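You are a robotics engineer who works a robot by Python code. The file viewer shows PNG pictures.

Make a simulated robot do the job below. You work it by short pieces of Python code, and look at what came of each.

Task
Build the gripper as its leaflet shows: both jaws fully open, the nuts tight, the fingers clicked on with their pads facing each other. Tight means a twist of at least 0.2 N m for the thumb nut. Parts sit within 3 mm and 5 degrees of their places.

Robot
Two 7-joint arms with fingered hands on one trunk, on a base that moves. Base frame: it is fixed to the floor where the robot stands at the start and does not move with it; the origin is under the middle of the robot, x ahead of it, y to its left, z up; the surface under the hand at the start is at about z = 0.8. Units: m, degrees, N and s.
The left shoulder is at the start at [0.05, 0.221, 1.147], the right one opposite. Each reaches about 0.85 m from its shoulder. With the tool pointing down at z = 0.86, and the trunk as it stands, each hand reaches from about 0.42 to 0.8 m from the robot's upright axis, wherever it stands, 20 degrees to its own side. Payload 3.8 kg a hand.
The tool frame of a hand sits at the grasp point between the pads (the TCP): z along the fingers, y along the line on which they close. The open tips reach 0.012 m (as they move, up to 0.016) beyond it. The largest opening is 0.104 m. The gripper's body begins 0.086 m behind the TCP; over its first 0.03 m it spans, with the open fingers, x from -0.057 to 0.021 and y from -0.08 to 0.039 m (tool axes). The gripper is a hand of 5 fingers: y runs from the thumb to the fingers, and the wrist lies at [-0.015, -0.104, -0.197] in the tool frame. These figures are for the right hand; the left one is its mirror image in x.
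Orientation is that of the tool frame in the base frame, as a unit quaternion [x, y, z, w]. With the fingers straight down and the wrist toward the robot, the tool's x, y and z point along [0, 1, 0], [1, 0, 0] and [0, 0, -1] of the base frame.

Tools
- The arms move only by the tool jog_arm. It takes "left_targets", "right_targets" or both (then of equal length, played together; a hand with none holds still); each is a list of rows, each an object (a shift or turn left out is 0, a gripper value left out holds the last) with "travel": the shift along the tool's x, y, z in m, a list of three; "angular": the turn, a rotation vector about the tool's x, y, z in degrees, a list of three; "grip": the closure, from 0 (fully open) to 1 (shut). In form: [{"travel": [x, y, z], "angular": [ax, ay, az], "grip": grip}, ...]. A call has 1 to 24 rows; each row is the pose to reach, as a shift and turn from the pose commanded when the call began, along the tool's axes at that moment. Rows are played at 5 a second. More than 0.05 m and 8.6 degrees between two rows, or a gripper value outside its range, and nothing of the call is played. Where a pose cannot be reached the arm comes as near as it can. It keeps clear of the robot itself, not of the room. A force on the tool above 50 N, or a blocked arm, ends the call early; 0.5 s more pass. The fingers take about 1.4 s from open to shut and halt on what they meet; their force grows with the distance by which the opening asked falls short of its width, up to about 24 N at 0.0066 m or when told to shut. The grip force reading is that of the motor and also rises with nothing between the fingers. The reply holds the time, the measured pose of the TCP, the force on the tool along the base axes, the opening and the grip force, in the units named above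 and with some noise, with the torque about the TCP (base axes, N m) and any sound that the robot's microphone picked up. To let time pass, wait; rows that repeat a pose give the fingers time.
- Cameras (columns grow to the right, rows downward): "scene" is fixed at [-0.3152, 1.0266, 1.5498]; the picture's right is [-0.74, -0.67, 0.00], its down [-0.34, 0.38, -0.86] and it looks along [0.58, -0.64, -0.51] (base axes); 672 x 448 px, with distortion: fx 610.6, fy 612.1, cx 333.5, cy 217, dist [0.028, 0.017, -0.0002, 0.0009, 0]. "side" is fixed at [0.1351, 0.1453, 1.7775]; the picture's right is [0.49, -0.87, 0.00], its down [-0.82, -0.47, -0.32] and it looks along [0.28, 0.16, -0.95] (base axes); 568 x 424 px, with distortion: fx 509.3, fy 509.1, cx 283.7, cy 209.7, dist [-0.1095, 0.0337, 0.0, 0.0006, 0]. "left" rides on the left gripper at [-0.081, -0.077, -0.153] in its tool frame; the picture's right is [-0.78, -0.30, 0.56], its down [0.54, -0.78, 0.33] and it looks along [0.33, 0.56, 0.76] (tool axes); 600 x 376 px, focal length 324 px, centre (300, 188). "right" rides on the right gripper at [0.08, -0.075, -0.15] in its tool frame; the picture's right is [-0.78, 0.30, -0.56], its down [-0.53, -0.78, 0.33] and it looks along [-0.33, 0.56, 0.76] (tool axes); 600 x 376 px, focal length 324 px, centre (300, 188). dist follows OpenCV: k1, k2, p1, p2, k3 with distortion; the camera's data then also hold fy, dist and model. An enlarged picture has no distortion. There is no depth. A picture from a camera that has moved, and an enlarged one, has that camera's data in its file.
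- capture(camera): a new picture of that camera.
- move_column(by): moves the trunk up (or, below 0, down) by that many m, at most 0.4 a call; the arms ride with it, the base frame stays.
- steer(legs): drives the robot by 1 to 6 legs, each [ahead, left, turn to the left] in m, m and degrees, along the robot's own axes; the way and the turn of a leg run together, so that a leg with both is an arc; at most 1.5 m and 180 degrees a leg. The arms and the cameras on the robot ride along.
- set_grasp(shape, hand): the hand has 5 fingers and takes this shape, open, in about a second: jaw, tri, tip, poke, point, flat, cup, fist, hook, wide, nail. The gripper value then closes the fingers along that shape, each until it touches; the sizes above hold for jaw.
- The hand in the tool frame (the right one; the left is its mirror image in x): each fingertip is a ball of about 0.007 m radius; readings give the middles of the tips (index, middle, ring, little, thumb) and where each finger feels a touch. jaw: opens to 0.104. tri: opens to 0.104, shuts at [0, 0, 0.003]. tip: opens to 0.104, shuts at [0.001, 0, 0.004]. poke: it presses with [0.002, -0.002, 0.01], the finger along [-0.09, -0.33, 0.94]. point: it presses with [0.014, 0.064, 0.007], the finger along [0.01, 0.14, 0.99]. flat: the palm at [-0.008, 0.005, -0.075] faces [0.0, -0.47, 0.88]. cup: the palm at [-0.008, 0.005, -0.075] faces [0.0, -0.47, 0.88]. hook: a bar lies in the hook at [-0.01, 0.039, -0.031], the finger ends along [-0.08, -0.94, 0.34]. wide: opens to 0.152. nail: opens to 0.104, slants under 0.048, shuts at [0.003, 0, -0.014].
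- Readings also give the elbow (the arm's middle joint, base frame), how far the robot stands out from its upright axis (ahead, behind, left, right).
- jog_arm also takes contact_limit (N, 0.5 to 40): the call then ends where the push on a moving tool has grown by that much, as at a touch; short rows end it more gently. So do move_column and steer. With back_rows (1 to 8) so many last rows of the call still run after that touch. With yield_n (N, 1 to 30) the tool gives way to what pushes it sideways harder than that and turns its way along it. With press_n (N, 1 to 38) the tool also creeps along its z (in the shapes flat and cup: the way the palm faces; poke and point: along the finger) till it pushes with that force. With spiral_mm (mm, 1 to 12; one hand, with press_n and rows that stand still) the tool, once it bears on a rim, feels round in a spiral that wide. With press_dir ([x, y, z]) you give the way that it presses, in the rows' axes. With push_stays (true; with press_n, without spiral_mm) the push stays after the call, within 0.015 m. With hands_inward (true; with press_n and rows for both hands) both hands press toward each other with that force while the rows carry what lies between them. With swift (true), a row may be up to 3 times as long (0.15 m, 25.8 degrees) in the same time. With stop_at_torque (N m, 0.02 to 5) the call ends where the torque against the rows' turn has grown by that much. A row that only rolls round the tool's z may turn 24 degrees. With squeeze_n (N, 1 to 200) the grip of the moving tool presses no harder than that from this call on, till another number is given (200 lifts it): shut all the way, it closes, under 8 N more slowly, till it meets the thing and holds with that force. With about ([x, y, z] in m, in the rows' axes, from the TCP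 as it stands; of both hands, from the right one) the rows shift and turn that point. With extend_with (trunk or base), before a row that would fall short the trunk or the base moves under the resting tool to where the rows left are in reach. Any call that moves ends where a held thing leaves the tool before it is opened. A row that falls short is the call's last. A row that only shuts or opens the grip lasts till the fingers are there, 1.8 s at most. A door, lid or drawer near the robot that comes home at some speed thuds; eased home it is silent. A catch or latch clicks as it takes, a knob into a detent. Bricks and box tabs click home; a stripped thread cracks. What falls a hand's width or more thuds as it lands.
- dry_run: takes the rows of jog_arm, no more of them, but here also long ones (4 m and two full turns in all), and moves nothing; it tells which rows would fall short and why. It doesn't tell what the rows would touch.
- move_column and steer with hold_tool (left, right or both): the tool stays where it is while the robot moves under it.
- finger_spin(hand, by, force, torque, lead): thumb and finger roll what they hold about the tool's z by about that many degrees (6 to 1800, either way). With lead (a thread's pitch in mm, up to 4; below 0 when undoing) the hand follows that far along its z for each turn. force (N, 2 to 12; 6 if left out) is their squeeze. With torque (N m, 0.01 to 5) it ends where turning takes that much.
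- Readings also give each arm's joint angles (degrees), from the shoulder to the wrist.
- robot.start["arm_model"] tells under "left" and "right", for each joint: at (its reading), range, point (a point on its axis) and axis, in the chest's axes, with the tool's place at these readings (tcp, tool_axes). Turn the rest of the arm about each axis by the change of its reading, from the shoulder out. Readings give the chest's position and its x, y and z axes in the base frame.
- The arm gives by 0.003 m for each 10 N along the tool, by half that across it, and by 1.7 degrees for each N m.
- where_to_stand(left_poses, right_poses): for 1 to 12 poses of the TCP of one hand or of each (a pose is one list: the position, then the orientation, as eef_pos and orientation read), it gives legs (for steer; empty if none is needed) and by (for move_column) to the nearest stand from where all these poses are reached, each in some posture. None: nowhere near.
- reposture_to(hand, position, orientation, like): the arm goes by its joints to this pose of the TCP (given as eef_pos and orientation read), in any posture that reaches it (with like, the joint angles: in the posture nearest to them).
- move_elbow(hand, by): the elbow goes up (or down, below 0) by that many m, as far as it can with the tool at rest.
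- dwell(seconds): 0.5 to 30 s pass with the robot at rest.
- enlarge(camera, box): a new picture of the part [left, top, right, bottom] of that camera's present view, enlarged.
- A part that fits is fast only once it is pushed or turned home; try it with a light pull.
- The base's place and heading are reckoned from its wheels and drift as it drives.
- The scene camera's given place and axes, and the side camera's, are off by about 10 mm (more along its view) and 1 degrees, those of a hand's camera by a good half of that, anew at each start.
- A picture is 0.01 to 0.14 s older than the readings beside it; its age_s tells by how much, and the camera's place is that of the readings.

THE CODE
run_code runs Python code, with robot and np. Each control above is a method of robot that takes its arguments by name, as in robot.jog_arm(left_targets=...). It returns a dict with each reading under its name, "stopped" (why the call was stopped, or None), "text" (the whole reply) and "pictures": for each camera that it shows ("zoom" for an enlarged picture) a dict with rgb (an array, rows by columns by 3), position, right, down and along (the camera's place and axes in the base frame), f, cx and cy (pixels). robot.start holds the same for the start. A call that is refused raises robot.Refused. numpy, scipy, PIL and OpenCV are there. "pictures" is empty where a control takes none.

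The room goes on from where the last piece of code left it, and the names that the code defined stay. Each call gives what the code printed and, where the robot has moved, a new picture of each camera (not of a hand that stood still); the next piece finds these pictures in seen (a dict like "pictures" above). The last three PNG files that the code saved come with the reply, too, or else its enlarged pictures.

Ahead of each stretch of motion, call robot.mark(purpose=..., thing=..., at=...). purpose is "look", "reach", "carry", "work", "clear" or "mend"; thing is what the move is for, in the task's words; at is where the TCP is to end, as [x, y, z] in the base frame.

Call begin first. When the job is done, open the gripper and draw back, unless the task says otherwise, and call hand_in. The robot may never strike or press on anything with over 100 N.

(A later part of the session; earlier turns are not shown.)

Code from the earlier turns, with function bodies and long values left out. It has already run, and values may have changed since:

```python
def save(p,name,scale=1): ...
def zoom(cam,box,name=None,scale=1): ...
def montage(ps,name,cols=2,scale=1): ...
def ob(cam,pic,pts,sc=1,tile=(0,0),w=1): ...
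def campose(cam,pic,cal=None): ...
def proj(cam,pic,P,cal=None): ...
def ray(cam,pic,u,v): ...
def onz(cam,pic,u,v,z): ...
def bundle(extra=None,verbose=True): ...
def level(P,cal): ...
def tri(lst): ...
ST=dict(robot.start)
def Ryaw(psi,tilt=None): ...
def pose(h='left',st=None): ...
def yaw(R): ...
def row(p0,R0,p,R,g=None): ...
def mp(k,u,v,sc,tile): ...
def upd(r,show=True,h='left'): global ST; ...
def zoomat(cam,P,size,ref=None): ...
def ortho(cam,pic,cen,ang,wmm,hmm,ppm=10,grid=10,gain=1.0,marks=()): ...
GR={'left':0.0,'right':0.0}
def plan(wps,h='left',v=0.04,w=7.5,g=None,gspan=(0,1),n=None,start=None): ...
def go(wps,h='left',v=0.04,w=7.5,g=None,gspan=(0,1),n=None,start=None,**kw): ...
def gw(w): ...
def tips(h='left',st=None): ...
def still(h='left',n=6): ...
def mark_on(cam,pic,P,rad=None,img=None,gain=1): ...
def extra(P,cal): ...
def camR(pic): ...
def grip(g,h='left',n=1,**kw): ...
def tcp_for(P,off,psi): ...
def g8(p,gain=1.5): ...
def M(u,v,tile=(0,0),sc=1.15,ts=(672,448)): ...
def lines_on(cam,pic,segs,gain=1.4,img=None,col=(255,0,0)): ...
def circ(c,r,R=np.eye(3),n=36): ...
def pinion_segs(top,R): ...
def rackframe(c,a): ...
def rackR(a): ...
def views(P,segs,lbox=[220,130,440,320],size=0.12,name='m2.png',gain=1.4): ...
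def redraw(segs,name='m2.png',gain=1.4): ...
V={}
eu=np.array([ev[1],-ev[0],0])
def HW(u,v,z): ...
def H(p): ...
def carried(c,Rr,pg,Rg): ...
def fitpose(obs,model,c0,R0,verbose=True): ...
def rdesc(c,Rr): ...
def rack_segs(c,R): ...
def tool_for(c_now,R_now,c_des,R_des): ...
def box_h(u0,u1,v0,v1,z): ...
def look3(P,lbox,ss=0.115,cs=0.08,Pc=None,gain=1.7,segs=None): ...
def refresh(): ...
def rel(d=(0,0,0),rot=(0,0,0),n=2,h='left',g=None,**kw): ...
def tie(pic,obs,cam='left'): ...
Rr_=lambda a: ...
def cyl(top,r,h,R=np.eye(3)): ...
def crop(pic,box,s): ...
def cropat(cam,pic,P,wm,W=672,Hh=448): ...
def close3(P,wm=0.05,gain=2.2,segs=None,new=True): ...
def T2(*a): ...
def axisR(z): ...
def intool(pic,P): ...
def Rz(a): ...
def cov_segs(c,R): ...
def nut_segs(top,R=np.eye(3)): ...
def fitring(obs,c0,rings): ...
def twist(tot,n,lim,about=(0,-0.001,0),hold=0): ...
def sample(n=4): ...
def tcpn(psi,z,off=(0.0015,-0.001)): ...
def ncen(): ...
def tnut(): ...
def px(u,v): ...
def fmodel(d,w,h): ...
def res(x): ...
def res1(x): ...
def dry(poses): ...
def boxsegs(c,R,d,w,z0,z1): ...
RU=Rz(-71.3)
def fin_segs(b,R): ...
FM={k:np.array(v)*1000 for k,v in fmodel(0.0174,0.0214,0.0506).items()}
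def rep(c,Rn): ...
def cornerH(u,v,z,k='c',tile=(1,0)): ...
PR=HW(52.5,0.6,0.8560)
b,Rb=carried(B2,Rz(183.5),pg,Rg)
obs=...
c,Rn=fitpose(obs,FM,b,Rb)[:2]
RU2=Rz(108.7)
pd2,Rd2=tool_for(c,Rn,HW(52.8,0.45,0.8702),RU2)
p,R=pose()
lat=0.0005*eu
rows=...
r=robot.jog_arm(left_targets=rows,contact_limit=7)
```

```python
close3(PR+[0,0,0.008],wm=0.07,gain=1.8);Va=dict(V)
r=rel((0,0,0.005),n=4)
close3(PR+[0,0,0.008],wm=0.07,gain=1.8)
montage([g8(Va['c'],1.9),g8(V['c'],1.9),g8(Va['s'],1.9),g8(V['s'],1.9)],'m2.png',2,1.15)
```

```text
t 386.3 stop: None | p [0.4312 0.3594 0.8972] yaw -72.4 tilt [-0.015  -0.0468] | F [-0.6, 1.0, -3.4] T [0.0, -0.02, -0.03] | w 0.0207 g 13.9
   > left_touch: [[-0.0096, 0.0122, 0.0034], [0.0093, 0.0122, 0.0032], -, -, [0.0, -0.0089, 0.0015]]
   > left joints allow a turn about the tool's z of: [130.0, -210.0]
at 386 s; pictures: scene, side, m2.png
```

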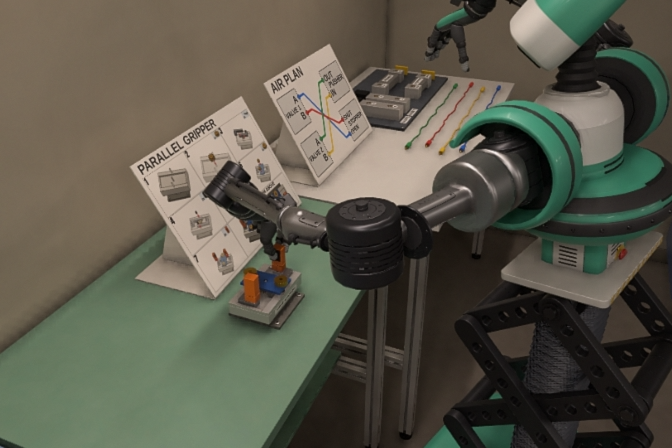

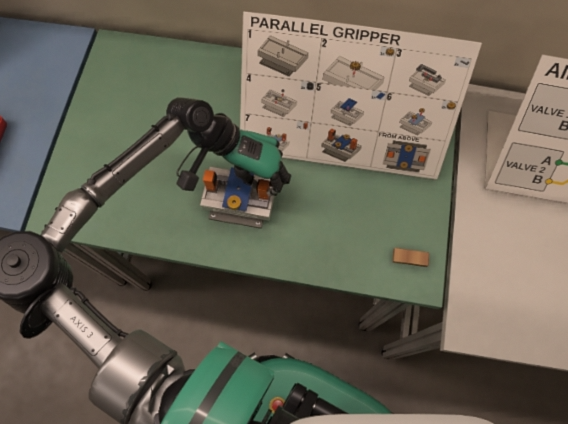

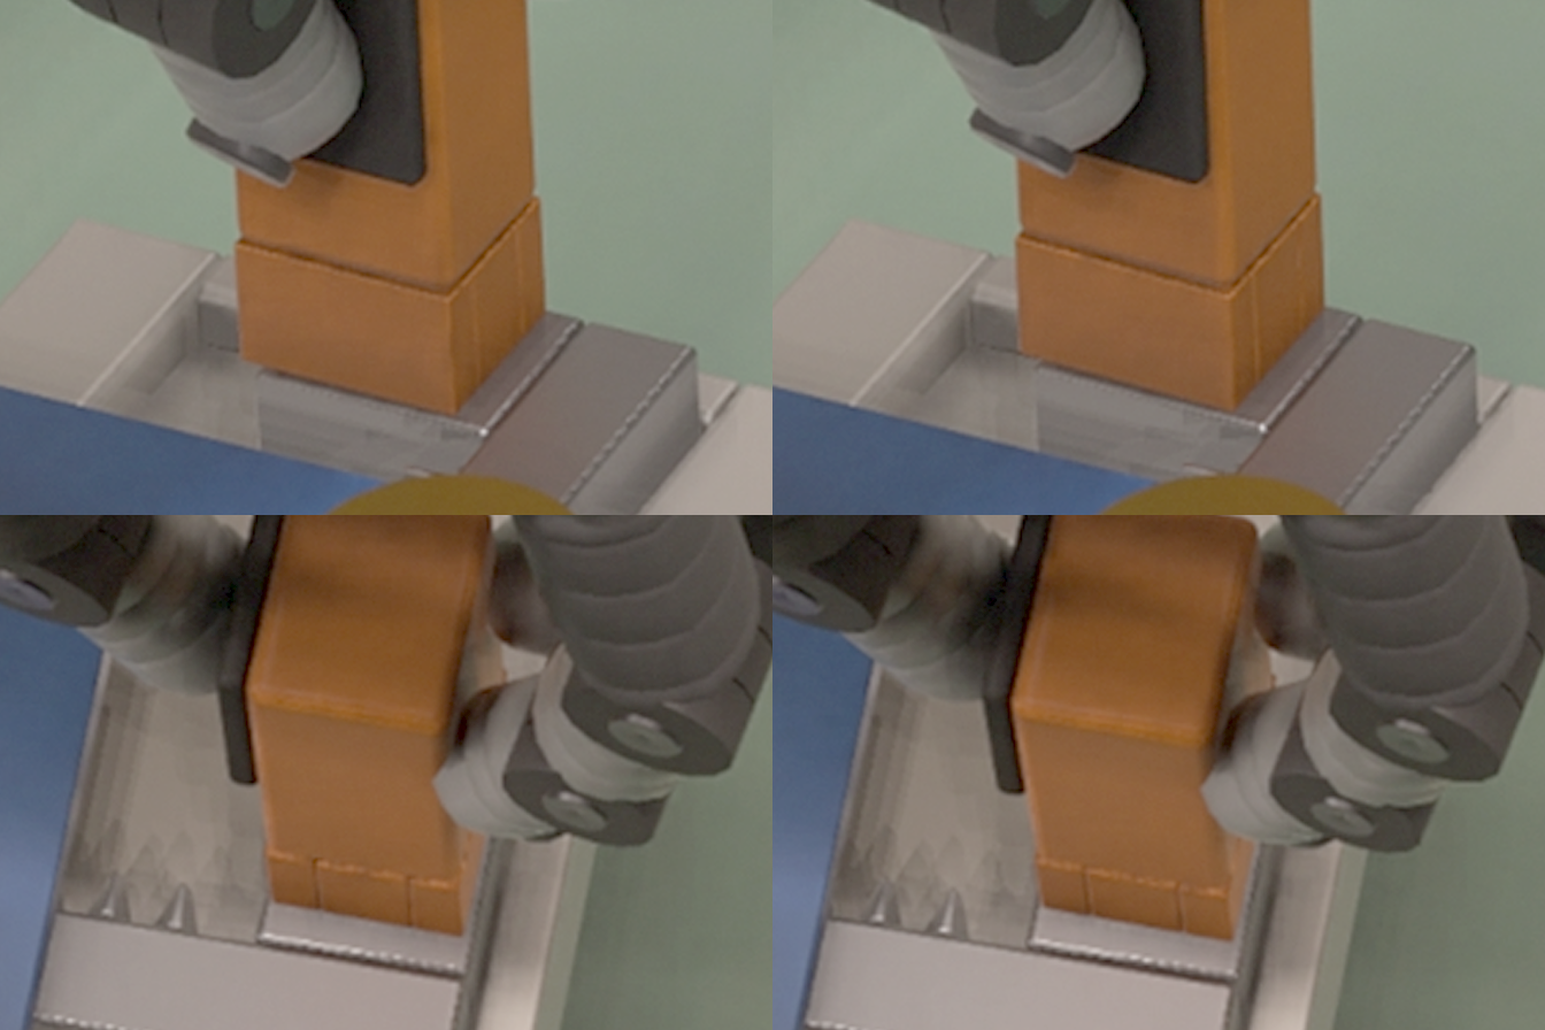

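```python
robot.mark(purpose='clear',thing='second orange finger',at=[0.40,0.40,1.03])
p,R=pose()
t=[float(x) for x in R.T@(0.0004*eu+np.array([0,0,-0.0015]))]
r=robot.jog_arm(left_targets=[dict(travel=t,grip=1.0),dict(travel=t,grip=gw(0.027)),dict(travel=t,grip=gw(0.038))]);GR['left']=gw(0.038);upd(r)
if ST['left_width']>0.031:
    p,R=pose()
    go([(p+[0,0,0.02],R),(p+[0,0,0.05],R),(np.array([0.415,0.40,1.00]),-62),(np.array([0.40,0.50,1.04]),-50)],g=0.0,gspan=(0.35,0.95),v=0.035)
Pc=HW(0,0,0.865)
V['s']=zoomat('side',Pc,0.13);V['c']=zoomat('scene',Pc,0.14);V['l']=zoomat('left',Pc,0.16)
montage([g8(V[k],1.6) for k in 'lsc'],'m2.png',2,1.15)
```

```text
t 388.3 stop: None | p [0.4314 0.3586 0.897 ] yaw -72.4 tilt [-0.0147 -0.0488] | F [0.3, -1.3, 0.4] T [-0.02, 0.0, 0.0] | w 0.0376 g 0.0
   > left joints allow a turn about the tool's z of: [130.0, -200.0]
t 390.6 stop: None | p [0.4001 0.5004 1.0393] yaw -50.2 tilt [-0.005  -0.0039] | F [0.3, 0.0, 0.5] T [0.0, -0.05, -0.02] | w 0.0977 g 0.2
   > left joints allow a turn about the tool's z of: [50.0, -130.0]
at 394 s; pictures: scene, left, side, m2.png
```

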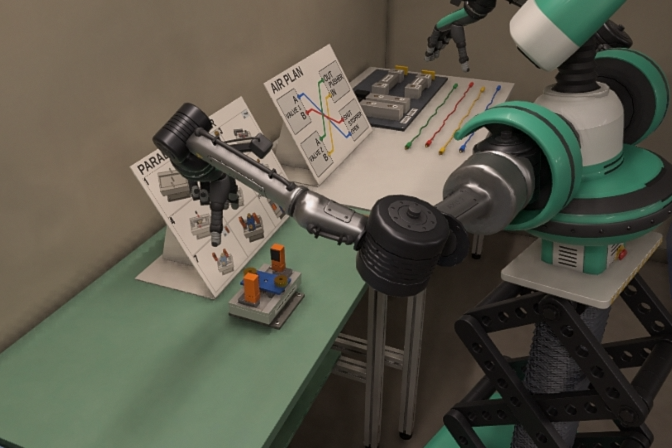

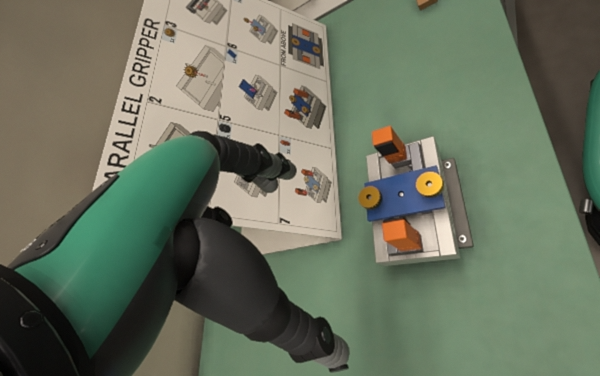

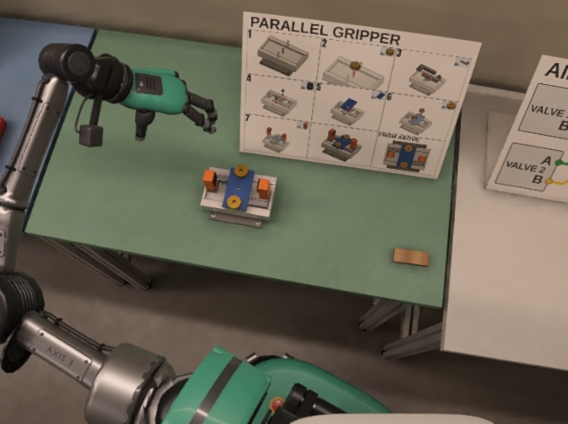

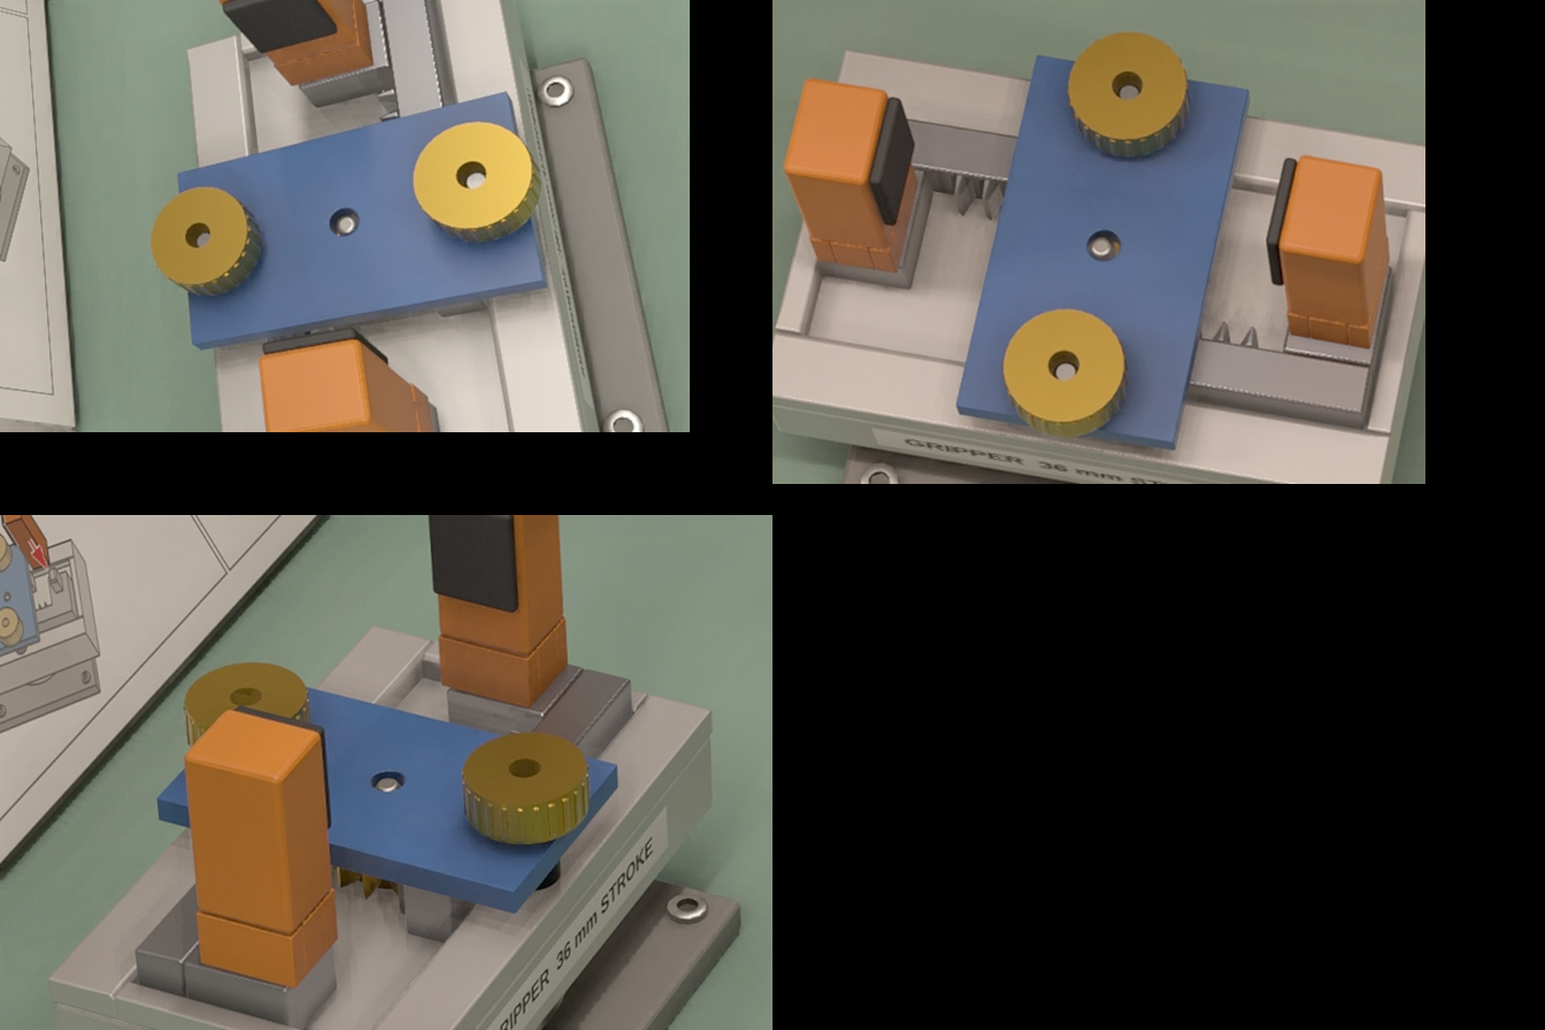

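```python
ims=[]
for P in (HW(-58,5,0.85),HW(58,-15,0.85)):
    pic=cropat('side',zoomat('side',P,0.07),P,0.065);ims.append(g8(pic,1.8))
ims.append(g8(zoom('side',[380,132,436,176]),1.3))
ims.append(g8(zoomat('left',HW(0,0,0.86),0.24),1.5))
montage(ims,'m2.png',2,1.15)
Pc=HW(0,0,0.865)
V['s']=zoomat('side',Pc,0.13);V['c']=zoomat('scene',Pc,0.14)
for nm,obs,c0,R0_ in (('left',[('s','bBR',817,260),('s','bFR',895,272),('s','tBR',785,170),('s','tFR',868,183),('s','tBL',805,79),('s','tFL',888,91),('c','bBL',202,961),('c','bBR',294,985),('c','bFR',337,939),('c','tBL',185,757),('c','tBR',275,782),('c','tFR',322,734)],HW(-52.5,-1,0.856),RU),
                      ('right',[('s','bFL',1289,333),('s','bBL',1369,346),('s','tFL',1280,249),('s','tBL',1364,263),('s','tFR',1298,155),('s','tBR',1383,168),('c','bFR',441,684),('c','bFL',532,706),('c','bBL',568,663)],HW(52.7,0,0.856),RU2)):
    c,Rn=fitpose(obs,FM,c0,R0_)[:2];print(nm);rep(c,Rn)
```

```text
res [ 0.1 -0.2  0.1 -0.  -0.2  0.  -0.4  0.1  0.4 -0.4 -0.  -0.1 -0.1  0.2  0.3  0.5 -0.  -0.1 -0.2 -0.1  0.9 -0.1  0.1 -0. ]
left
bottom [-52.8511  -1.2033 855.8967] yaw err -70.74432608870691 tilt u,v [ 0.327  -0.0936]
res [ 0.1  0.3 -0.1  0.2  0.1  0.1 -0.1 -0.1  0.3  0.  -0.3  0.   0.2 -0.1 -0.3 -0.1 -0.4  0. ]
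right
bottom [ 52.1939   0.0482 856.2   ] yaw err 109.5605202024329 tilt u,v [ 0.4938 -0.2606]
at 402 s; pictures: m2.png
```

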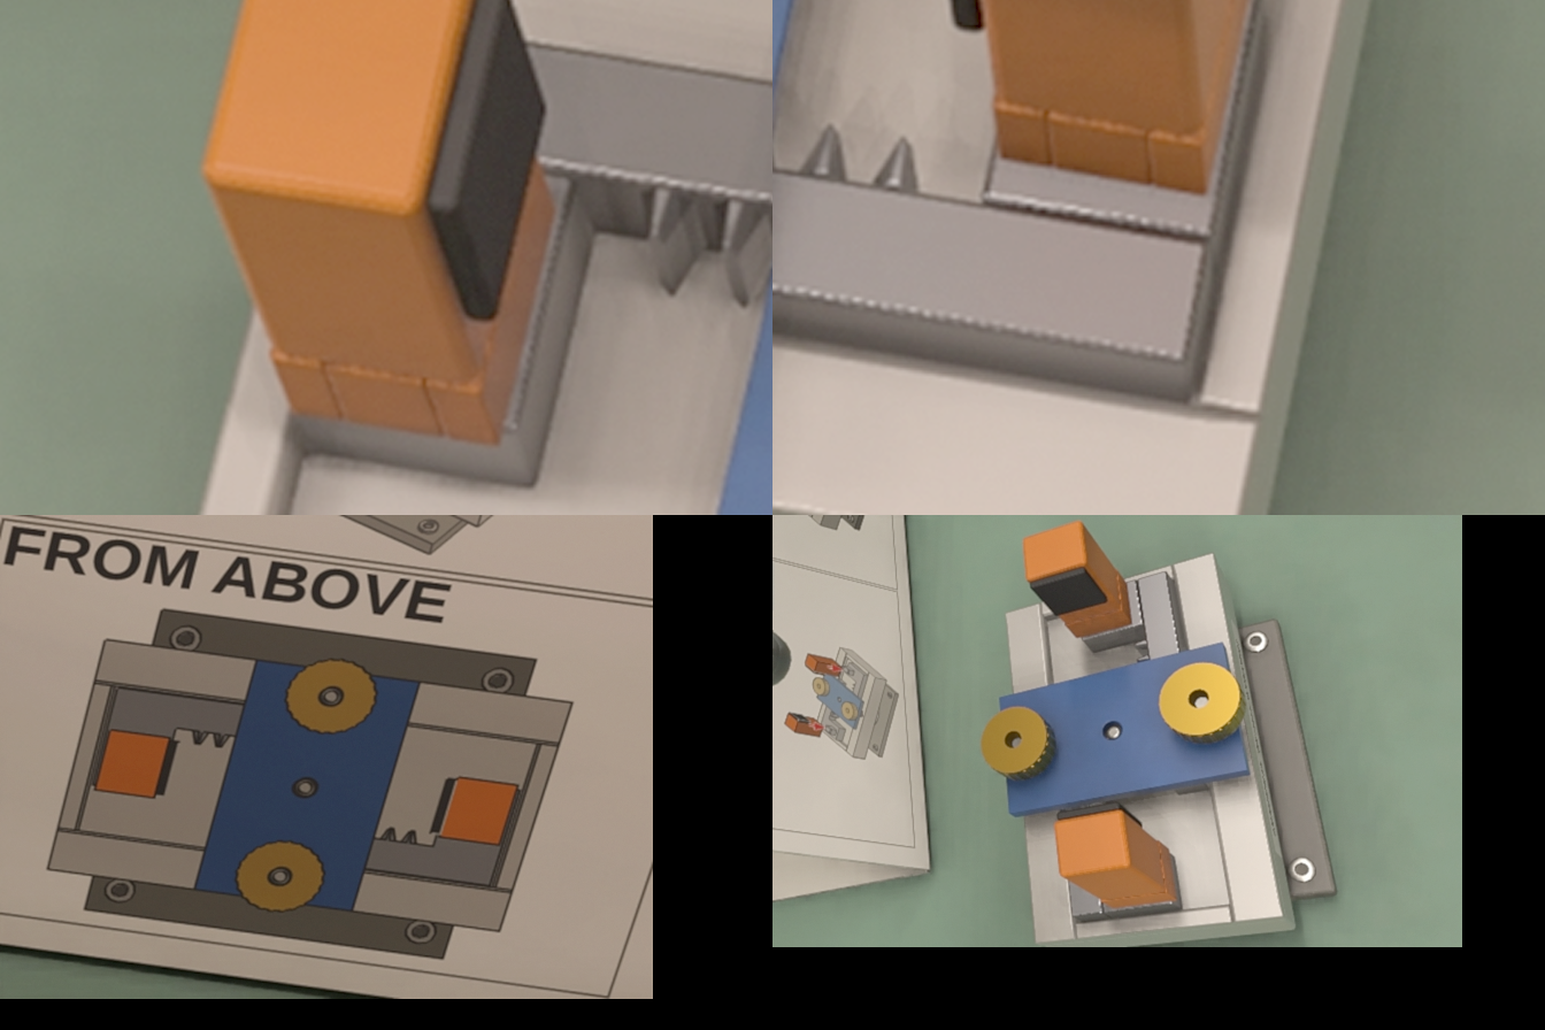

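Request:
hand_in()

```text
Handed in.
```

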